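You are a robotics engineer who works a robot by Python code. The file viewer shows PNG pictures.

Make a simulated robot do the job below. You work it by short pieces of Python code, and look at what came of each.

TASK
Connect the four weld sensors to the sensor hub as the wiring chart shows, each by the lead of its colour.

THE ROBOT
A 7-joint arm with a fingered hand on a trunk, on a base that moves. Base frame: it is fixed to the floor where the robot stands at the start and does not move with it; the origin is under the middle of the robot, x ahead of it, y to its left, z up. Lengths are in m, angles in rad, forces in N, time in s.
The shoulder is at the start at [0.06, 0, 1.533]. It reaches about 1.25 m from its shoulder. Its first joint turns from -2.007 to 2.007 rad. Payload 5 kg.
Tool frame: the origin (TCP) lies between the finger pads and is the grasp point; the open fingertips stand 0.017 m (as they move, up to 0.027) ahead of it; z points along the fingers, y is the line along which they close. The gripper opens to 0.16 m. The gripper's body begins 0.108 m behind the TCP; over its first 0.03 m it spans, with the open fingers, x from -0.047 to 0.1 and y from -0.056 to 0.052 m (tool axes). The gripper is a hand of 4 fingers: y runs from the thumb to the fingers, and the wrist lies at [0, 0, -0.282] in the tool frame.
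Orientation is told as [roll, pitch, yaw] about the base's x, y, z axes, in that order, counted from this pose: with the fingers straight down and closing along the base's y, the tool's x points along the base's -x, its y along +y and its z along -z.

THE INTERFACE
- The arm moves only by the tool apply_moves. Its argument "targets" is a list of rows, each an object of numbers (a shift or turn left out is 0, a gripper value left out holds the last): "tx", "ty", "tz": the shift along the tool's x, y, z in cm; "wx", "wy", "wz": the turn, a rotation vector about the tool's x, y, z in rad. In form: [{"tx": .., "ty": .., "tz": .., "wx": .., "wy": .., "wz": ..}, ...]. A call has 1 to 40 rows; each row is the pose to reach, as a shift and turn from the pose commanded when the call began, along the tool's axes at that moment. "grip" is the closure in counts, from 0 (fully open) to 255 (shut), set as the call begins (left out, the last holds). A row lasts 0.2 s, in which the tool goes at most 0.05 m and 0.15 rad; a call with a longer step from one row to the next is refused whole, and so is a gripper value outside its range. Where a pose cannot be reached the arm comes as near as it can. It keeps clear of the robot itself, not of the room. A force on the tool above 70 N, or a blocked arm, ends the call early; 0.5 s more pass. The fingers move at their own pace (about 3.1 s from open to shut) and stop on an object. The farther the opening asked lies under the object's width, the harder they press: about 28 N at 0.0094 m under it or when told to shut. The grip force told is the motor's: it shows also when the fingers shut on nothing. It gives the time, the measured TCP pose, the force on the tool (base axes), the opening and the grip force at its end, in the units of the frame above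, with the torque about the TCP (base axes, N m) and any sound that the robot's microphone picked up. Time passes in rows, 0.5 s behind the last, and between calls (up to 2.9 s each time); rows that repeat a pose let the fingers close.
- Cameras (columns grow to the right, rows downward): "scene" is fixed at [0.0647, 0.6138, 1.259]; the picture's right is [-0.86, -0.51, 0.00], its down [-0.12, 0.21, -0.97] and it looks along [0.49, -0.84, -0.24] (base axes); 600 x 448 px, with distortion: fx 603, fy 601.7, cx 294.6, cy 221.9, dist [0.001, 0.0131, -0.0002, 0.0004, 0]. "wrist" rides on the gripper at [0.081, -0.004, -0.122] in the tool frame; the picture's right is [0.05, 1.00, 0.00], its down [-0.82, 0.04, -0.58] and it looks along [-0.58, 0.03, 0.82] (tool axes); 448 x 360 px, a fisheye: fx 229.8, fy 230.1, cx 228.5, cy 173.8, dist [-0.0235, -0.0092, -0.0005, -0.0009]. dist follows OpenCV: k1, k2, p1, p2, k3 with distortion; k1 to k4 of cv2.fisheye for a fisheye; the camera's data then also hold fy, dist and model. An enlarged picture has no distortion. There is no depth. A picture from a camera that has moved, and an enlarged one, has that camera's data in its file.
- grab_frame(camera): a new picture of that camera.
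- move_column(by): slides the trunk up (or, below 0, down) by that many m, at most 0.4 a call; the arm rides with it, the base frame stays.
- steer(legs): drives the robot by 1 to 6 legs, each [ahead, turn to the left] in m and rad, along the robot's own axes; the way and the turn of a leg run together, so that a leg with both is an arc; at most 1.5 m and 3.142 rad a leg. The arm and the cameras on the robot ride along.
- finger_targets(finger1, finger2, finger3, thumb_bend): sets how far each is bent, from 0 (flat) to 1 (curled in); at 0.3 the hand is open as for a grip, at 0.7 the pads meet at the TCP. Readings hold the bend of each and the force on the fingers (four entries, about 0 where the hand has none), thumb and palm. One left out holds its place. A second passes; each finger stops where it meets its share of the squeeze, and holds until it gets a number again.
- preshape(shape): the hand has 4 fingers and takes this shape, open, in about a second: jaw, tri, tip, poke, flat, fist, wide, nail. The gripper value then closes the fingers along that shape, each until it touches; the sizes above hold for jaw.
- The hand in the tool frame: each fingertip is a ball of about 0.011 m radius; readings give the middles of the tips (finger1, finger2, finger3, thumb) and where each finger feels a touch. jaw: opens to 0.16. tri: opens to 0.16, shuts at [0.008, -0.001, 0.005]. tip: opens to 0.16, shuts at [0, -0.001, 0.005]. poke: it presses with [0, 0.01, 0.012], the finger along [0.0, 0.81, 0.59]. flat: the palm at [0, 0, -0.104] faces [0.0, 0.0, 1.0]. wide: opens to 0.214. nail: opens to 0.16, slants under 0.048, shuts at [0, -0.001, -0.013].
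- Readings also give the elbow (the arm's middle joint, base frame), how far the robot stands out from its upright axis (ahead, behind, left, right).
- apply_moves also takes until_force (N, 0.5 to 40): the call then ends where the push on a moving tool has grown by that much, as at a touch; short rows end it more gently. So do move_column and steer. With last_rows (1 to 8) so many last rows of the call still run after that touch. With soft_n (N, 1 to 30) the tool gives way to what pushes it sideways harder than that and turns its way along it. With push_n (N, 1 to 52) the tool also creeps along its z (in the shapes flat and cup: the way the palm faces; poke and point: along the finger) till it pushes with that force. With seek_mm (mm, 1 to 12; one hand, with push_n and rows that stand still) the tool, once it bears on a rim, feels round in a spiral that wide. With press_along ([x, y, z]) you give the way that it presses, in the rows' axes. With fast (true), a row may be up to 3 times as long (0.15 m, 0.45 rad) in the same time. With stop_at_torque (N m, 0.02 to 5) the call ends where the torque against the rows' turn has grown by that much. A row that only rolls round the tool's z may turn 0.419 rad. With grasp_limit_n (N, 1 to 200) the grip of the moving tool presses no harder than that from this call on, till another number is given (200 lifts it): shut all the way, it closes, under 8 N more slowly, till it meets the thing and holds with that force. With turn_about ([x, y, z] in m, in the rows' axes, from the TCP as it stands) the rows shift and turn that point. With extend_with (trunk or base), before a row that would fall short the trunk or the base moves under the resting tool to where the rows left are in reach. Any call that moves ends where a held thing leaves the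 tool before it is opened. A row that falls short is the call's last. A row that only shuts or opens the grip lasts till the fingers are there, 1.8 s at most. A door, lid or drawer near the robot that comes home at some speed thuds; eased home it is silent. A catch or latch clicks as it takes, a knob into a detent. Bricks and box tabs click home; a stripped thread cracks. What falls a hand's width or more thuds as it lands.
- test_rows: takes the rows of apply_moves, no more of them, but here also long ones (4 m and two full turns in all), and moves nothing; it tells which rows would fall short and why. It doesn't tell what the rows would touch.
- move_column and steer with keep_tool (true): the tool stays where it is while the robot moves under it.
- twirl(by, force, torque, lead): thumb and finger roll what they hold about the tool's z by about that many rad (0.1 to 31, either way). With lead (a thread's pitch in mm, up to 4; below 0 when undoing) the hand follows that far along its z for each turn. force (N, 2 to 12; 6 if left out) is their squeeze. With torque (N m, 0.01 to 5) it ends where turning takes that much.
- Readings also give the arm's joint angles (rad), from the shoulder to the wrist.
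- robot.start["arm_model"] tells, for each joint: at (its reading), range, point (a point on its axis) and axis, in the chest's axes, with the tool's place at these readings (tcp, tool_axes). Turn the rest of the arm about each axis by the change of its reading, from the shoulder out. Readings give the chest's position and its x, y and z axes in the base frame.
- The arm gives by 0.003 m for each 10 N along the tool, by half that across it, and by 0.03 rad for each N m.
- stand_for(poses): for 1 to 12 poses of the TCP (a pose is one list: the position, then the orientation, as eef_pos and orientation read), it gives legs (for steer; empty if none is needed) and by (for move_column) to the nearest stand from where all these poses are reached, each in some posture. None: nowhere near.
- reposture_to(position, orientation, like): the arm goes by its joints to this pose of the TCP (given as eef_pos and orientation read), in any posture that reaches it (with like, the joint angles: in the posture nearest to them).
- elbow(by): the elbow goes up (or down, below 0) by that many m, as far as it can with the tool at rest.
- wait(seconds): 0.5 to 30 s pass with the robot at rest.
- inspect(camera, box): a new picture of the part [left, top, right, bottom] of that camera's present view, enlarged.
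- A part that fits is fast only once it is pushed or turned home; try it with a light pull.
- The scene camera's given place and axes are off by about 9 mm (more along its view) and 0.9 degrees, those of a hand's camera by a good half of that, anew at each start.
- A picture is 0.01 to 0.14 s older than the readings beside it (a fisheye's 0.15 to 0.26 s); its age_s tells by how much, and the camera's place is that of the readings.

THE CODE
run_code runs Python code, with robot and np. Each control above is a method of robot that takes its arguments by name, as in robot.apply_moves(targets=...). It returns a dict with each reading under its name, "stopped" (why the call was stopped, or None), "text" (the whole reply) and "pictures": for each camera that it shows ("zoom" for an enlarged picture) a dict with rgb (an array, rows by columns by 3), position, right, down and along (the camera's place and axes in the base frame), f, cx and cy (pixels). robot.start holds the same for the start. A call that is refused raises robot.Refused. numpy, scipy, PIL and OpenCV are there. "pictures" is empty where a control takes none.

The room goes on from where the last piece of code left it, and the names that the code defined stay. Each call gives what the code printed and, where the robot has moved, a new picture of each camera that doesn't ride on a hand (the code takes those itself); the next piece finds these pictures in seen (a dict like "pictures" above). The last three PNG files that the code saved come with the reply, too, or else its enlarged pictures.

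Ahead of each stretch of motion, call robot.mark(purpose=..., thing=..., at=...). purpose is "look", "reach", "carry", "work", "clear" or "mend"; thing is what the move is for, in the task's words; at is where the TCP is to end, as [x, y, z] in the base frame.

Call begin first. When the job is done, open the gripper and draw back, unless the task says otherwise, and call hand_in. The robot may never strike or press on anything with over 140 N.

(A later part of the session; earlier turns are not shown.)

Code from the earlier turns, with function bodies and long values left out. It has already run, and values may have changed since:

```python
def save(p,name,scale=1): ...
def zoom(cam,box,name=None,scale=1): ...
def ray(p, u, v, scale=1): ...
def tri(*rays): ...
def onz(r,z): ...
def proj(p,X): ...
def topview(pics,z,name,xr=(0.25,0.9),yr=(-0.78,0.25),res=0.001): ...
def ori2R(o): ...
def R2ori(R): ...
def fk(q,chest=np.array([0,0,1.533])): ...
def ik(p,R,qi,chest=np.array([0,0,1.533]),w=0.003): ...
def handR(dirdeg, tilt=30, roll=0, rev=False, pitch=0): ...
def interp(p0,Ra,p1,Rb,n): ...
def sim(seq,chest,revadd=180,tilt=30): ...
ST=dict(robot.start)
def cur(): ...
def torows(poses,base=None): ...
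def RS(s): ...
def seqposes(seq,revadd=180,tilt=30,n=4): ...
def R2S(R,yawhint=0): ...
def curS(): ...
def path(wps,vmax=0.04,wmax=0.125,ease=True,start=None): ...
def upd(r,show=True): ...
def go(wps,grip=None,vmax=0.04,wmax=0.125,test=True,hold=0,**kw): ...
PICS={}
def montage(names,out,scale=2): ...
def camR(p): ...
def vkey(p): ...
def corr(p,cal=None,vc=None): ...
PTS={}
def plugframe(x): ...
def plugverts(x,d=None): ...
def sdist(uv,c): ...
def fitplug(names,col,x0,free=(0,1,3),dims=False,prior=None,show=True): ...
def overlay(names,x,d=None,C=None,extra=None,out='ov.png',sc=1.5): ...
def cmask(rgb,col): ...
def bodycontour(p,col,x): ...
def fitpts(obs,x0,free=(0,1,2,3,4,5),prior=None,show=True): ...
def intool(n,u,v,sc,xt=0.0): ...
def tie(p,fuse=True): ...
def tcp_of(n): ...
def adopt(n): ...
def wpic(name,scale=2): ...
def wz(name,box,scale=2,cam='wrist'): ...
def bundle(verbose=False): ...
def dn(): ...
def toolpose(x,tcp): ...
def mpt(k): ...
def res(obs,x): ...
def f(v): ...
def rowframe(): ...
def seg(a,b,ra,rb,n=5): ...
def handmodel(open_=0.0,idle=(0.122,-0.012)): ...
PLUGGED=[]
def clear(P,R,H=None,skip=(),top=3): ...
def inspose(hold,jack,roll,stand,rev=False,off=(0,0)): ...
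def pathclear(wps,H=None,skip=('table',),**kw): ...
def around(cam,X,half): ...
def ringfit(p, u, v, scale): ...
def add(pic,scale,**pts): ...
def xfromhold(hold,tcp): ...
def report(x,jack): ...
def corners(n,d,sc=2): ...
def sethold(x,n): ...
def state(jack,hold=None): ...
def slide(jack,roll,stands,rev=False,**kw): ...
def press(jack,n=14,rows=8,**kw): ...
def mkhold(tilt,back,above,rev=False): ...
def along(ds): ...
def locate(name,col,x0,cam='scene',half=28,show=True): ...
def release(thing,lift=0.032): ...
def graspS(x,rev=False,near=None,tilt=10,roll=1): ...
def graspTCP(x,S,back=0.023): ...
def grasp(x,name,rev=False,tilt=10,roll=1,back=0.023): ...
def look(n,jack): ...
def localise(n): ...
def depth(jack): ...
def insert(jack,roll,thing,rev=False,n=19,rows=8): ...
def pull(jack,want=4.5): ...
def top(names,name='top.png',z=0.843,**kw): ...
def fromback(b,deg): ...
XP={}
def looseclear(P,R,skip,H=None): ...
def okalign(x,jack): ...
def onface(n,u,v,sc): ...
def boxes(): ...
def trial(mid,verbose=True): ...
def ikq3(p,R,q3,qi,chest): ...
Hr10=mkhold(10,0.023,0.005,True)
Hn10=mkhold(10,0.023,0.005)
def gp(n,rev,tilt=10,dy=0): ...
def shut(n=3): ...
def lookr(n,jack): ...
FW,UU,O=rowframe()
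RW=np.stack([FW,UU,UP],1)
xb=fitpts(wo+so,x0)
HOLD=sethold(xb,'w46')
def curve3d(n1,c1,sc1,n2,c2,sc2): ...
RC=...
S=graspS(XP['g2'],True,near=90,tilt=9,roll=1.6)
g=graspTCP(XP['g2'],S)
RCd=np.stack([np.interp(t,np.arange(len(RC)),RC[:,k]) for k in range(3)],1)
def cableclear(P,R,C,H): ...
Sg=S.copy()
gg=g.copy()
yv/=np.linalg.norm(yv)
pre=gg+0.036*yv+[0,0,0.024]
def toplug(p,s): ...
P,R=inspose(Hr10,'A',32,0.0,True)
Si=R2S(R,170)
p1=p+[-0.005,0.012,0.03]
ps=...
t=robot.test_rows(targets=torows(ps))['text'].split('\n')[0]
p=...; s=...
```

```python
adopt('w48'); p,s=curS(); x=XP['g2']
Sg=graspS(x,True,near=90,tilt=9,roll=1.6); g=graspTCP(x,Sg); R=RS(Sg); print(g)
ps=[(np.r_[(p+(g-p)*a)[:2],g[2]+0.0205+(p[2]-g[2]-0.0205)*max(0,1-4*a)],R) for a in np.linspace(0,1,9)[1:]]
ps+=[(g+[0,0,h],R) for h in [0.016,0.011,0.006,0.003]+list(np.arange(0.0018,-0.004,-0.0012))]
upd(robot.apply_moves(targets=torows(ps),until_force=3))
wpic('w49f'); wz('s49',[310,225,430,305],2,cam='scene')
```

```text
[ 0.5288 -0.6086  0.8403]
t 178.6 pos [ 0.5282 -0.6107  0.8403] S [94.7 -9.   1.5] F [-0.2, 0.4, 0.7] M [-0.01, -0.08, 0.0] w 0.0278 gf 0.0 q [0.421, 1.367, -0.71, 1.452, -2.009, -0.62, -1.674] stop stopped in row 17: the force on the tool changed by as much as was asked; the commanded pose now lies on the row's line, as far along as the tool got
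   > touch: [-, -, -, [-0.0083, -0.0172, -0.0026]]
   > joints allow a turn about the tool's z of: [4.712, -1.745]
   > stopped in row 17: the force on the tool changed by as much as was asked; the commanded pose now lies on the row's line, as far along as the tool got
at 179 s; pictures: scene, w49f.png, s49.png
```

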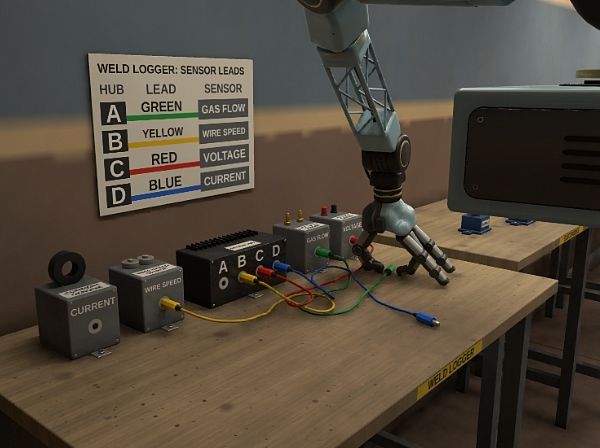

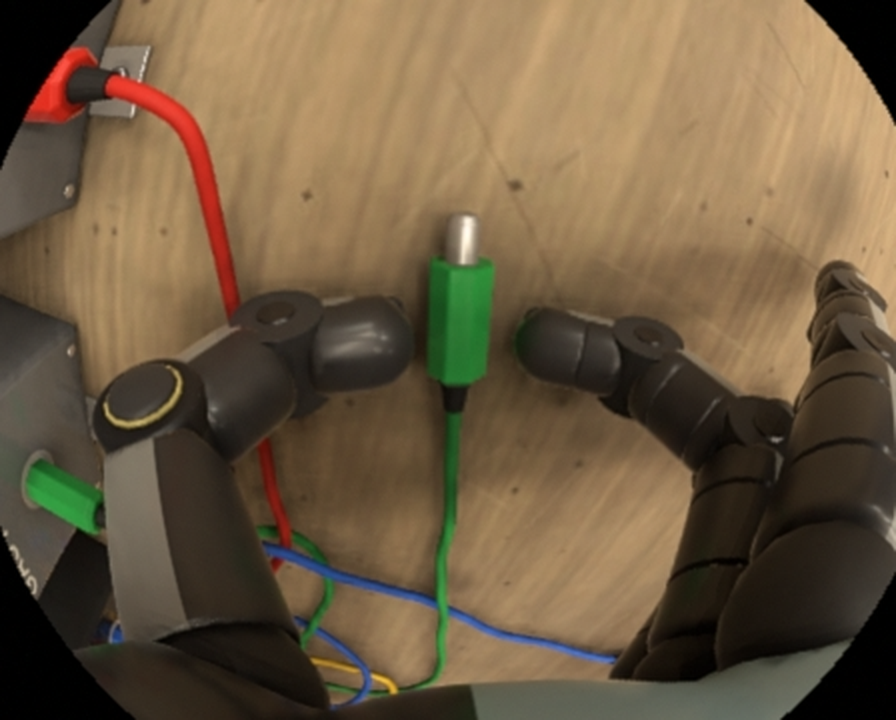

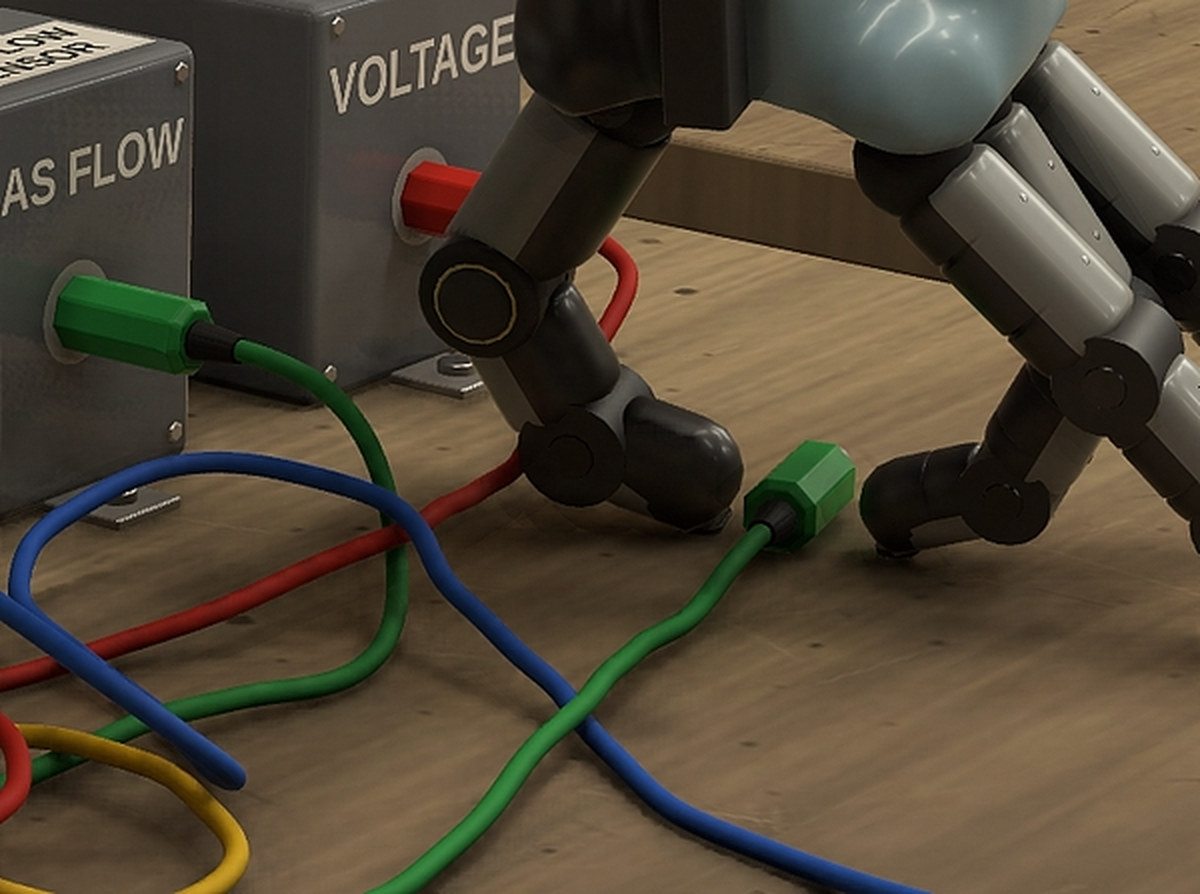

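```python
shut(2)
wz('w50',[170,105,300,235])
```

```text
t 180.3 pos [ 0.5271 -0.6082  0.8409] S [94.7 -8.8  2. ] F [-0.7, -0.2, 3.9] M [0.08, 0.38, 0.04] w 0.0099 gf 27.8 q [0.414, 1.37, -0.719, 1.449, -2.019, -0.628, -1.658] stop None
   > touch: [-, [0.0008, 0.007, -0.0117], [-0.0325, 0.1182, -0.0003], [-0.0003, -0.01, -0.0131]]
   > joints allow a turn about the tool's z of: [4.712, -1.745]
[[0.03, 0.1066, -0.0011], [0.0, 0.0142, -0.0109], [-0.0303, 0.1172, -0.0081], [0.0003, -0.0193, -0.0153]] [0.0, 24.6, 3.5, 0.1, 24.3, 0.0]
t 181.2 pos [ 0.5279 -0.6088  0.8397] S [94.1 -8.8  1.6] F [0.3, -0.3, -0.5] M [-0.02, -0.06, -0.04] w 0.1331 gf 25.3 q [0.417, 1.37, -0.716, 1.45, -2.012, -0.623, -1.658] stop None
   > mean force: [-0.32, -0.44, 1.45]
   > touch: [-, [0.0001, 0.0072, -0.0122], -, [0.0002, -0.0107, -0.0137]]
[[0.0301, 0.1266, -0.0159], [0.0, 0.0142, -0.0109], [-0.0293, 0.1248, -0.015], [0.0003, -0.0193, -0.0153]] [0.1, 25.2, 0.0, 0.1, 25.0, 0.0]
at 181 s; pictures: scene, w50.png
```

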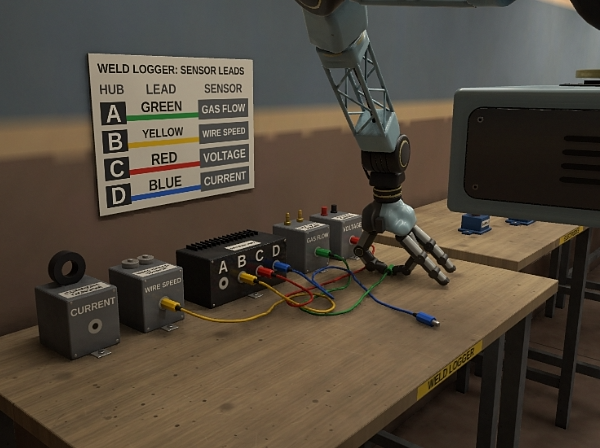

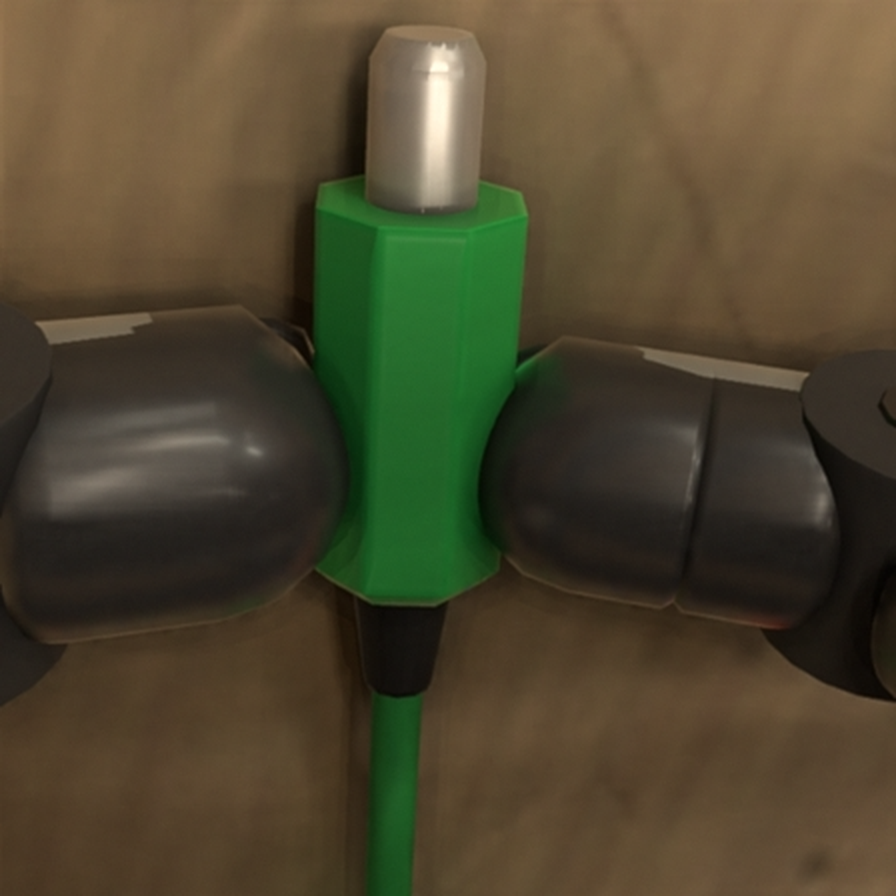

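```python
wo=corners('w50',dict(f1=(379,228),f2=(469,233),f0=(317,208),f3=(528,216),f7=(320,184),f4=(521,192),r1=(361,597),r2=(441,599),r0=(316,570),r3=(498,570),tip=(429,33)))
xb=fitpts(wo,XP['g2'],show=False); HOLD=sethold(xb,'w50'); print(HOLD); del XP['g2']
for roll in(30,33): print(roll,clear(*inspose(HOLD,'A',roll,0,True),top=5))
P,R=inspose(HOLD,'A',32,0.027,True); S=R2S(R,170); print(P,S)
p,s=curS()
wps=[(p+[-0.006,0,0.016],s),(p+[-0.025,0.02,0.06],(s[0]+5,-9,4)),((0.515,-0.42,0.935),(125,-9,14)),((0.59,-0.285,0.93),(158,-9,26)),(P-0.028*FW+[0,0.0,0.018],S+[-3,0,-1]),(P,S)]
c=pathclear(wps,vmax=0.035)
robot.mark(purpose='carry',thing='second plug of the green lead to hub jack A',at=P.tolist())
r=go(wps,vmax=0.035,hold=1); print(ST['finger forces'])
lookr('51','A'); wz('s51b',[180,235,380,345],2,cam='scene')
```

```text
plug [ 0.5313 -0.6283  0.8477] [-85.4  -1.6  -2.1] res mm [-0.2 -0.   0.  -0.1 -0.2  0.   0.1  0.1 -0.1  0.2  0.1  0.2  0.2 -0.1  0.4 -0.1 -0.7 -0.4  0.2  0.2  0.  -0. ]
(array([ 0.0207, -0.0015, -0.0051]), array([ 0.9835, -0.0093,  0.1808]))
30 [(1.6, 'f1', 'hub'), (7.0, 'thumb', 'hub'), (7.9, 'f2', 'plugB'), (9.0, 'palm', 'wire'), (9.1, 'f2', 'hub')]
33 [(3.7, 'palm', 'wire'), (6.9, 'f1', 'hub'), (7.0, 'thumb', 'hub'), (9.1, 'f2', 'hub'), (9.7, 'f2', 'plugB')]
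[ 0.6881 -0.2613  0.8772] [168.9557 -10.7488  31.9985]
rows 17 least clearance (12.9, 'f2', 'plugB') row 16 table mm [15 45 66 75 82 86 87 87 85 82 79 76 72 59 42 24 14]
t 185.1 pos [ 0.6854 -0.26    0.8769] S [169.5 -10.4  32.1] F [-0.4, 0.2, -0.7] M [0.0, 0.01, -0.03] w 0.1333 gf 24.5 q [-0.417, 1.326, -0.747, 1.81, -2.274, -0.178, -2.117] stop None
   > touch: [-, [0.0002, 0.0069, -0.0125], -, [-0.0001, -0.0098, -0.0123]]
   > joints allow a turn about the tool's z of: [5.411, -1.396]
[0.1, 25.0, 0.1, 0.1, 24.6, 0.0]
at 185 s; pictures: scene, w51.png, s51.png, s51b.png
```

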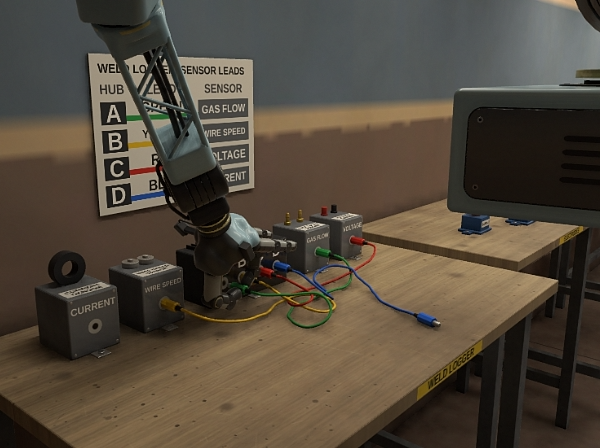

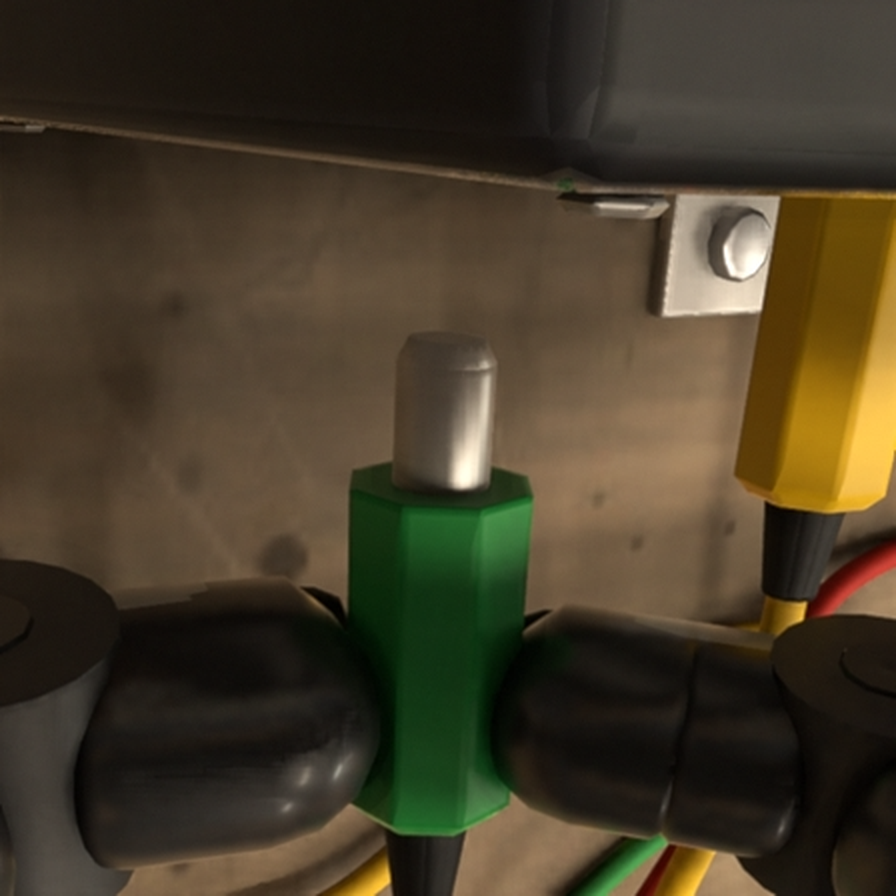

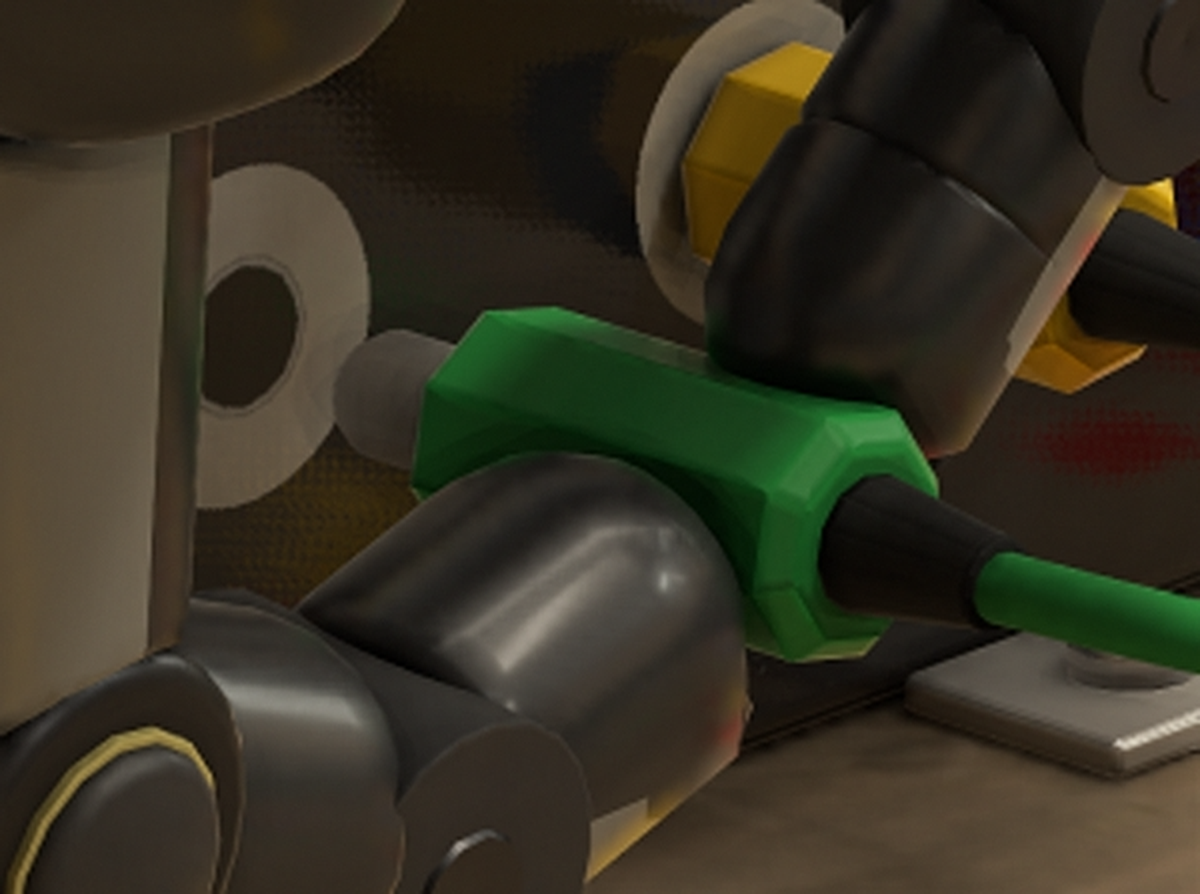

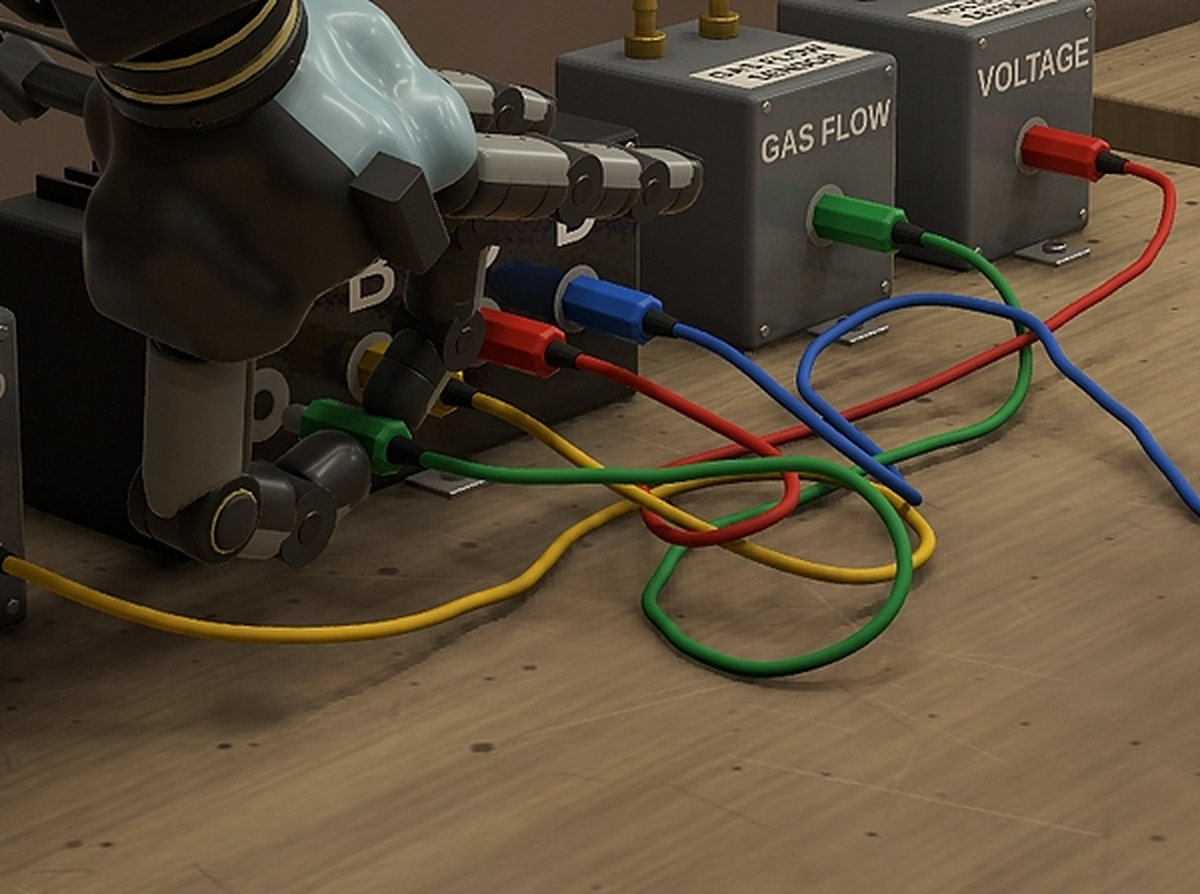

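```python
PTS['hubS']=(PTS['B']+PTS['C'])/2+RW@np.array([-0.0122,0,-0.0399])
add('w51',2,hubS=(745,246),hubTL=(617,207)); localise('w51')
wo=corners('w51',dict(f1=(405,505),f2=(483,510),f0=(349,489),f3=(534,496),f7=(353,470),f4=(526,476),r1=(384,826),r2=(463,827),r0=(352,803),r3=(510,802),tip=(447,338)))
so=corners('s51',dict(back=(996,586),f2=(485,311),f3=(557,307),f1=(427,382),f0=(412,487),r2=(822,408),r3=(896,408),r1=(765,490),r0=(750,592),r7=(786,660),r6=(862,655)))
x0=xfromhold(HOLD,tcp_of('w51')); report(x0,'A')
xb=fitpts(wo+so,x0); report(xb,'A'); HOLD=sethold(xb,'w51'); print(HOLD,ST['fingertips'])
t=robot.test_rows(targets=torows([inspose(HOLD,'A',31,s_,True) for s_ in(0.02,0.01,0,-0.012)]))['text'].split('\n')[0]; print(t)
print(clear(*inspose(HOLD,'A',31,0,True),handmodel(0,(0.125,-0.015)),top=5))
```

```text
view [-0.0006 -0.0015 -0.0004 -0.0023  0.0001  0.0008] res [ 0.3  1.3 -0.2 -0.6]
tip-jack (fw,left,up) mm [-15.4   1.9   0.1] axis off deg [ 0.2 -0.4]
plug [ 0.7072 -0.2572  0.884 ] [ -9.5   0.  -32.4] res mm [-0.2  0.3  0.1  0.1 -0.   0.1  0.1  0.1 -0.1  0.1  0.3  0.1  0.9 -0.   0.2  0.1 -0.7 -0.4  0.2  0.2  0.1 -0.1 -0.1 -0.3  0.   0.   0.1  0.  -0.2  0.3 -0.1
  0.1  0.1  0.3 -0.1  0.  -0.2 -0.  -0.2  0.1  0.1  0.1 -0.1  0.1]
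tip-jack (fw,left,up) mm [-15.3   2.1   0.1] axis off deg [1. 0.]
(array([ 0.0208, -0.0015, -0.005 ]), array([ 0.9858, -0.0156,  0.1674])) [[0.0303, 0.1255, -0.0166], [0.0, 0.0142, -0.0109], [-0.0293, 0.1248, -0.015], [0.0003, -0.0193, -0.0153]]
every row is in reach
[(6.9, 'thumb', 'hub'), (7.3, 'palm', 'wire'), (7.5, 'f1', 'hub'), (8.9, 'f2', 'plugB'), (9.3, 'f2', 'hub')]
at 185 s; pictures: scene, ov.png
```

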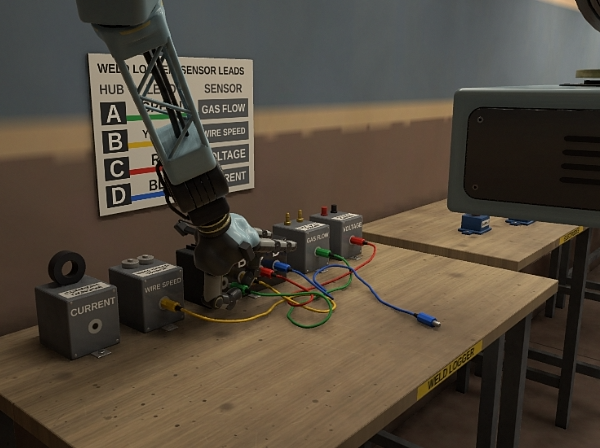

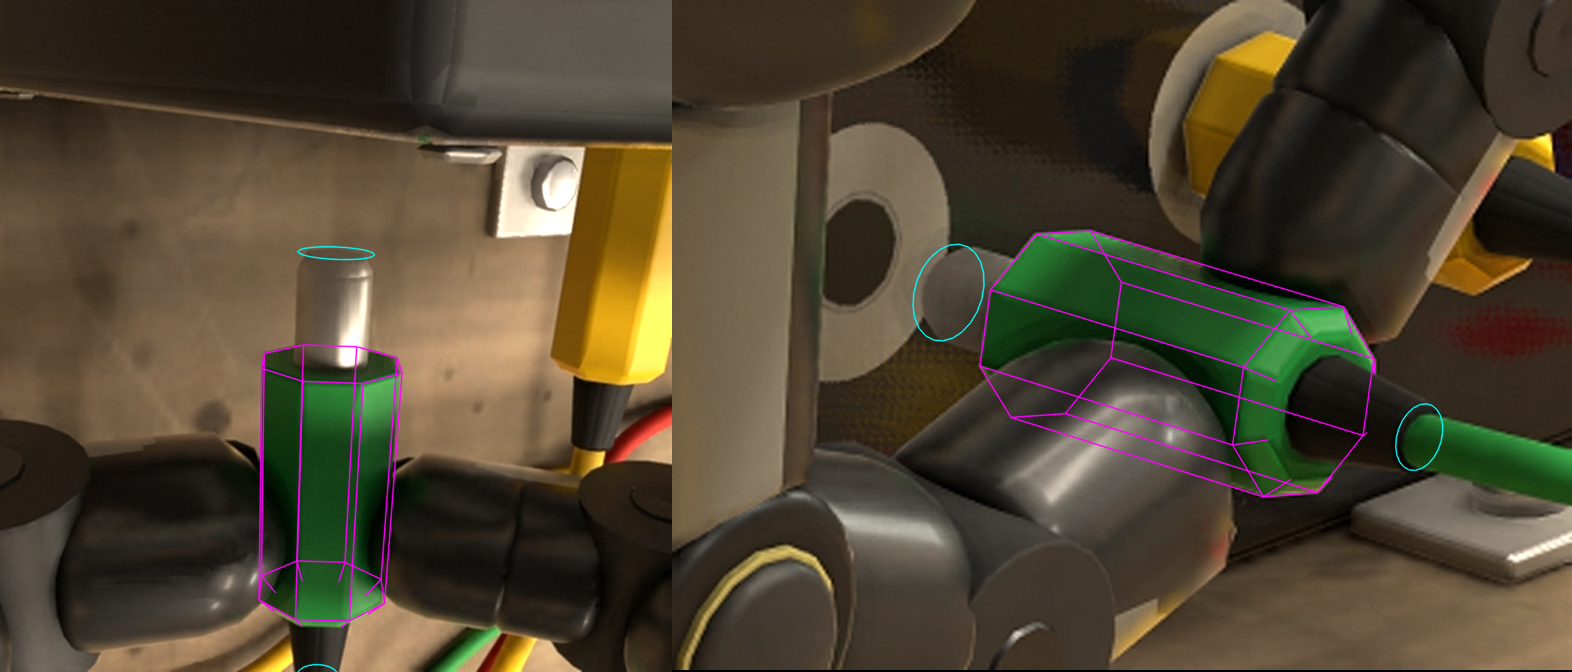

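```python
ok=insert('A',31,'plug of the green lead into hub jack A',rev=True)
print(ok)
if ok:
    pull('A',5); PLUGGED.append('A')
print(PLUGGED)
```

```text
t 187.7 pos [ 0.7065 -0.2657  0.8763] S [168.5 -10.9  31.2] F [0.2, -0.8, 0.9] M [0.01, -0.01, 0.01] w 0.1334 gf 25.7 q [-0.405, 1.349, -0.77, 1.749, -2.272, -0.229, -2.096] stop stopped in row 10: the force on the tool changed by as much as was asked; the commanded pose now lies on the row's line, as far along as the tool got
   > touch: [-, [0.0002, 0.0063, -0.012], -, [-0.0005, -0.0095, -0.013]]
   > joints allow a turn about the tool's z of: [5.411, -1.396]
   > stopped in row 10: the force on the tool changed by as much as was asked; the commanded pose now lies on the row's line, as far along as the tool got
front-jack mm [-8.  -1.2 -0.8] F(fw,l,up) [ 0.3 -0.8  0.9] fingers [0.1, 26.2, 0.0, 0.1, 24.9, 0.0]
t 189.5 pos [ 0.7133 -0.2664  0.877 ] S [168.6 -10.7  31.1] F [-18.2, 4.3, 3.2] M [-0.01, -0.15, 0.15] w 0.1329 gf 28.0 q [-0.405, 1.36, -0.782, 1.728, -2.276, -0.25, -2.087] stop None
   > mean force: [-12.45, 2.88, 2.72]
   > touch: [-, [-0.0005, 0.0067, -0.0129], -, [-0.0004, -0.0092, -0.013]]
   > joints allow a turn about the tool's z of: [5.411, -1.396]
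   > heard: snap
front-jack mm [-1.1 -0.7 -0.2] F(fw,l,up) [-18.7   0.9   3.2] fingers [0.0, 28.4, 0.0, 0.0, 27.9, 0.0]
True
t 190.8 pos [ 0.7126 -0.2659  0.8772] S [168.4 -10.9  31.2] F [5.4, -1.5, 2.0] M [0.04, 0.04, -0.07] w 0.1329 gf 26.4 q [-0.407, 1.356, -0.78, 1.737, -2.274, -0.243, -2.089] stop None
   > mean force: [5.46, -2.39, 1.3]
   > touch: [-, [0.0001, 0.0073, -0.0123], -, [0.0, -0.0095, -0.0129]]
   > joints allow a turn about the tool's z of: [5.411, -1.396]
front-jack mm [-1.9 -0.4  0.1] F(fw,l,up) [ 5.6 -0.5  2. ] fingers [0.1, 27.6, 0.0, 0.0, 25.5, 0.1]
['B', 'WIRE', 'C', 'D', 'GAS', 'VOLT', 'A']
at 191 s; pictures: scene
```

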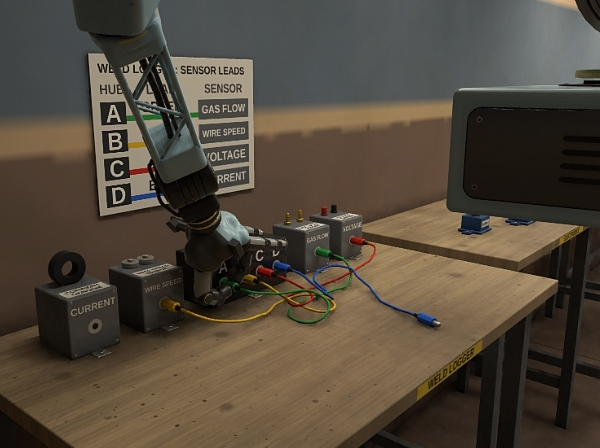

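```python
print(XP['b1'])
print(PTS)
wz('s60',[180,235,480,355],4,cam='scene')
```

```text
[ 0.343  -0.3754  0.8472  2.7356  0.      0.    ]
{'A': array([ 0.7349, -0.2641,  0.8839]), 'B': array([ 0.7258, -0.3134,  0.8839]), 'C': array([ 0.7167, -0.3628,  0.8839]), 'CUR': array([0.7846, 0.0077, 0.8839]), 'D': array([ 0.7076, -0.4123,  0.8839]), 'GAS': array([ 0.6821, -0.5501,  0.8839]), 'VOLT': array([ 0.6576, -0.6832,  0.884 ]), 'WIRE': array([ 0.7602, -0.1258,  0.8839]), 'b1back': array([ 0.3859, -0.3925,  0.848 ]), 'b2back': array([ 0.4257, -0.2999,  0.8479]), 'curBL': array([0.7903, 0.0447, 0.8472]), 'curBR': array([ 0.7771, -0.0286,  0.8471]), 'curTL': array([0.7904, 0.0443, 0.9335]), 'curTR': array([ 0.7769, -0.0287,  0.9336]), 'g1back': array([ 0.6253, -0.5839,  0.8475]), 'g2back': array([ 0.5257, -0.5856,  0.8481]), 'gasBL': array([ 0.6879, -0.5134,  0.8469]), 'gasBR': array([ 0.6747, -0.5867,  0.8469]), 'gasTL': array([ 0.6883, -0.5137,  0.9336]), 'gasTR': array([ 0.6748, -0.587 ,  0.9335]), 'hubBL': array([ 0.7388, -0.2373,  0.8471]), 'hubBR': array([ 0.7019, -0.4389,  0.8471]), 'hubTL': array([ 0.7388, -0.2372,  0.9335]), 'hubTR': array([ 0.7019, -0.439 ,  0.9336]), 'r1back': array([ 0.4986, -0.5177,  0.8491]), 'r2back': array([ 0.4383, -0.4483,  0.8486]), 'spot1': array([ 0.409 , -0.0708,  0.839 ]), 'spot2': array([ 0.4118, -0.0372,  0.8389]), 'spot3': array([ 0.468 , -0.0263,  0.8352]), 'voltBL': array([ 0.6637, -0.6466,  0.847 ]), 'voltBR': array([ 0.6501, -0.7192,  0.847 ]), 'voltTL': array([ 0.6635, -0.6462,  0.9333]), 'voltTR': array([ 0.6501, -0.7191,  0.9336]), 'wireBL': array([ 0.7659, -0.0889,  0.8471]), 'wireBR': array([ 0.7526, -0.1623,  0.8471]), 'wireTL': array([ 0.766 , -0.0892,  0.9335]), 'wireTR': array([ 0.7525, -0.1622,  0.9334]), 'y1tip': array([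 0.5046, -0.0041,  0.8476]), 'y2tip': array([ 0.4221, -0.0679,  0.8478]), 'spot4': array([ 0.4089, -0.089 ,  0.839 ]), 'spot5': array([ 0.4316, -0.0458,  0.839 ]), 'y2back': array([ 0.4598, -0.114 ,  0.847 ]), 'voltS': array([ 0.6456, -0.681 ,  0.8442]), 'hubS': array([ 0.7092, -0.3359,  0.844 ])}
at 191 s; pictures: none, as the robot has not moved
```

```python
XP['b1']=locate('s61','b',XP['b1'],half=20)
print(XP['b1'], np.degrees(XP['b1'][3]))
_=wz('s62',[230,240,450,350],4,cam='scene')
print(curS(), ST['joints'] if 'joints' in ST else ST.keys())
```

```text
plug [ 0.3513 -0.3669  0.8472] [155.1   0.    0. ] inl 0.65 
plug [ 0.3513 -0.3669  0.8472] [155.1   0.    0. ] inl 0.65 
[ 0.3513 -0.3669  0.8472  2.707   0.      0.    ] 155.09796367086403
(array([ 0.7126, -0.2659,  0.8772]), array([168.3918, -10.8652,  31.1664])) dict_keys(['stopped', 'text', 'time', 'eef_pos', 'orientation', 'wrist_force', 'moment', 'grip_width', 'finger_force', 'shape', 'bend', 'finger forces', 'fingertips', 'joint angles', 'elbow', 'trunk travel left (down, up)', 'robot x, y, heading', 'stands out', 'chest position', 'chest axes', 'pictures', 'arm_model', "joints allow a turn about the tool's z of", 'mean force', 'touch', 'stopped in row 5', 'stopped in row 11', 'heard', 'stopped in row 10', 'stopped in row 20', 'stopped in row 9', 'stopped in row 17'])
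at 191 s; pictures: ov.png
```

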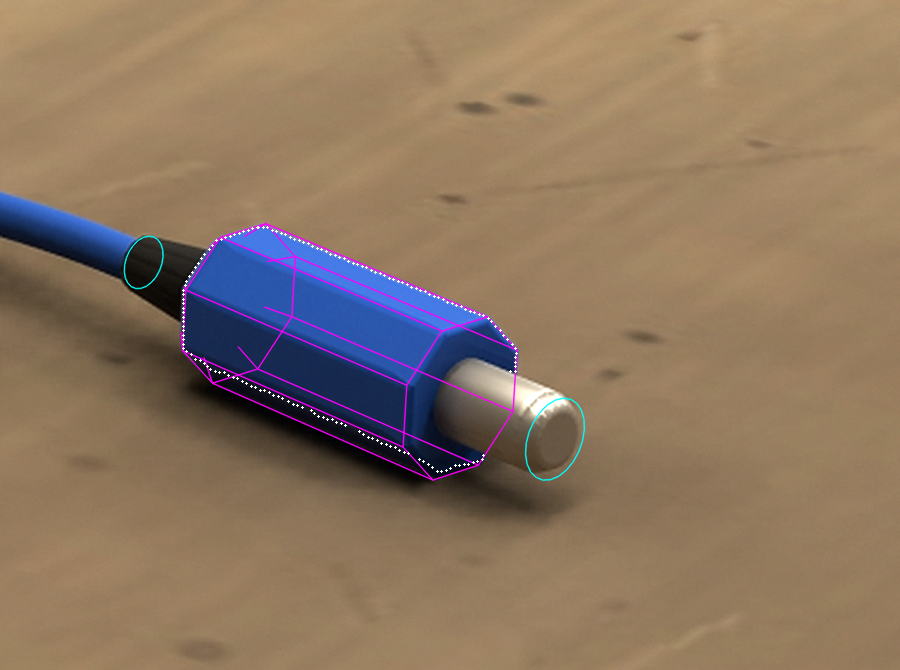

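View s62.png

```text
The path s62.png is not an absolute path, it should start with `/`. Maybe you meant /s62.png?
```

```python
_=wz('s63',[235,245,395,345],6,cam='scene')
x=XP['b1']
S=graspS(x,False,near=168,tilt=10,roll=1.6); g=graspTCP(x,S); print(S,g)
print(ST['joint angles'], ST['trunk travel left (down, up)'], ST['elbow'], ST['chest position'])
print(Hn10,Hr10)
for roll in (15,20,25,30):
    P,R=inspose(Hn10,'CUR',roll,0.0)
    print(roll,P,R2S(R,0),clear(P,R,handmodel(0),top=4))
```

```text
[155.098  10.      1.6  ] [ 0.3694 -0.3779  0.8402]
[-0.407, 1.356, -0.78, 1.737, -2.274, -0.243, -2.089] [-0.72, 0.27] [0.5257, 0.1672, 1.4433] [0.0009, -0.0002, 1.3651]
(array([-0.0218, -0.002 , -0.0041]), array([-0.9848,  0.    ,  0.1736])) (array([ 0.0218, -0.002 , -0.0041]), array([0.9848, 0.    , 0.1736]))
15 [0.7649 0.0153 0.8769] [-10.4183  10.      15.    ] [(8.0, 'thumb', 'cur'), (9.7, 'palm', 'curtop'), (9.9, 'f2', 'cur'), (16.7, 'thumb', 'wire')]
20 [0.765  0.0159 0.8773] [-10.4183  10.      20.    ] [(8.0, 'thumb', 'cur'), (9.9, 'f2', 'cur'), (11.6, 'palm', 'curtop'), (15.6, 'thumb', 'wire')]
25 [0.7651 0.0165 0.8777] [-10.4183  10.      25.    ] [(8.0, 'thumb', 'cur'), (9.9, 'f2', 'cur'), (14.9, 'thumb', 'wire'), (17.4, 'palm', 'curtop')]
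30 [0.7652 0.017  0.8781] [-10.4183  10.      30.    ] [(8.0, 'thumb', 'cur'), (9.9, 'f2', 'cur'), (9.9, 'palm', 'wire'), (14.5, 'thumb', 'wire')]
at 191 s; pictures: none, as the robot has not moved
```

```python
print(PICS['s63']['rgb'].shape)
_=wz('s63',[235,245,395,345],2,cam='scene')
```

```text
(447, 600, 3)
at 191 s; pictures: s63.png
```

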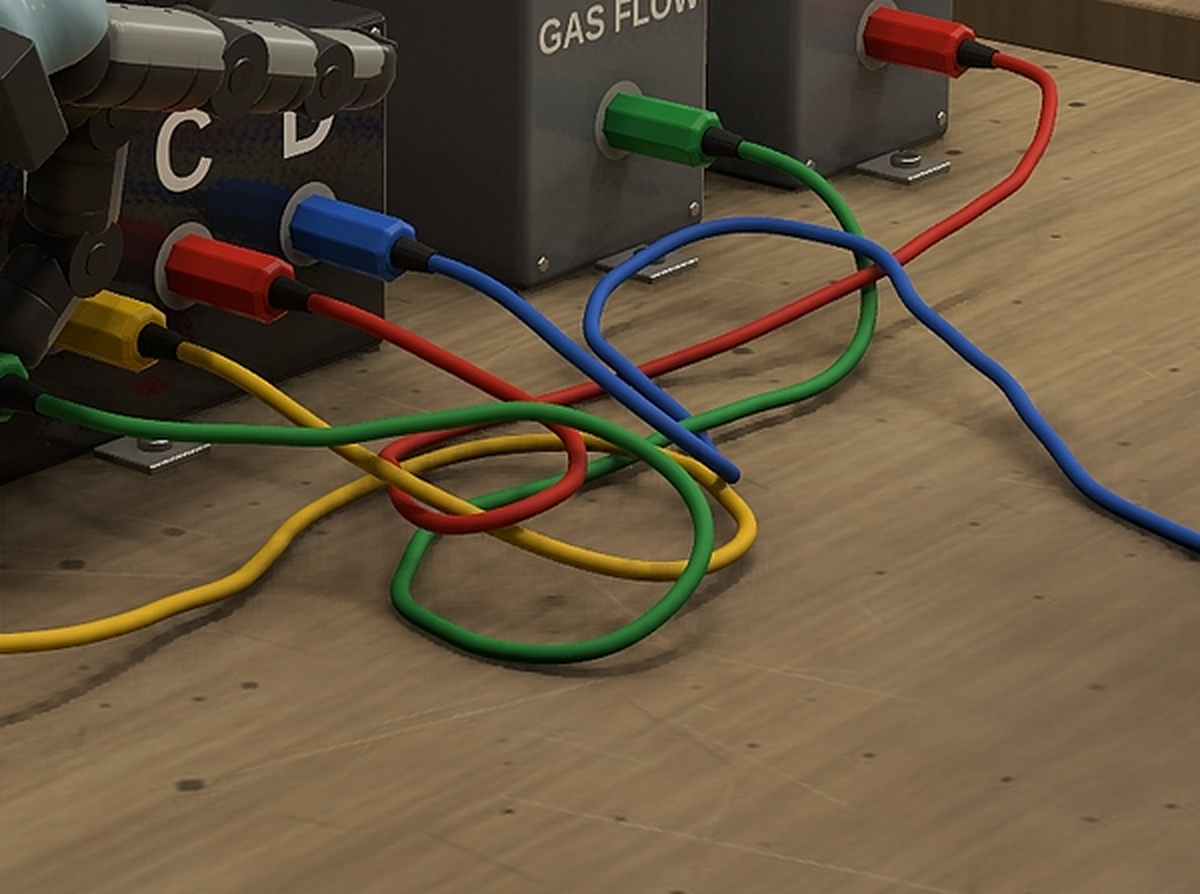

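```python
_=wz('s64',[300,265,350,303],2,cam='scene')
P,R=cur(); a=R@HOLD[1]; z=R[:,2]-a*(a@R[:,2]); z/=np.linalg.norm(z); end=P-z*0.032-0.008*FW
p0,s0=curS()
Pc,Rc=inspose(Hn10,'CUR',23,0.026); Sc=np.array(R2S(Rc,0))
wps=[(end,s0),(np.array([0.62,-0.27,0.945]),np.array([165,-5,22.])),(np.array([0.44,-0.35,0.93]),np.array([157,7,5.])),(g+[0,0,0.055],S),(g+[0,0,0.027],S)]
print(pathclear(wps,handmodel(0.012)))
t=robot.test_rows(targets=torows([(p,RS(s)) for p,s in wps]+[(g,RS(S))])); print(t['text'])
w2=[(g+[0,0,0.05],S),(np.array([0.42,-0.30,0.95]),np.array([115,10,8.])),(np.array([0.52,-0.17,0.96]),np.array([60,10,15.])),(np.array([0.64,-0.03,0.93]),np.array([10,10,20.])),(Pc,Sc)]
t=robot.test_rows(targets=torows([(p,RS(s)) for p,s in wps+[(g,S)]+w2])); print(t['text'])
```

```text
rows 13 least clearance (11.0, 'f2', 'plugA') row 0 table mm [23 53 73 85 89 91 92 92 90 85 74 45 26]
11.0
every row is in reach
fingertips at the last pose, as now bent (base frame): [[0.342, -0.505, 0.854], [0.362, -0.391, 0.852], [0.289, -0.479, 0.863], [0.376, -0.361, 0.854]]
would fall short: row 11 (row 11: joint 5, 7 at its end (1 is at the shoulder); short by 0.031 m and 1.518 rad; another posture of the arm reaches the last pose; with extend_with the robot looks for a place from which the rows are in reach)
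fingertips at the last pose, as now bent (base frame): [[0.725, 0.136, 0.937], [0.736, 0.029, 0.893], [0.783, 0.121, 0.944], [0.73, -0.002, 0.883]]
at 191 s; pictures: scene, s64.png
```

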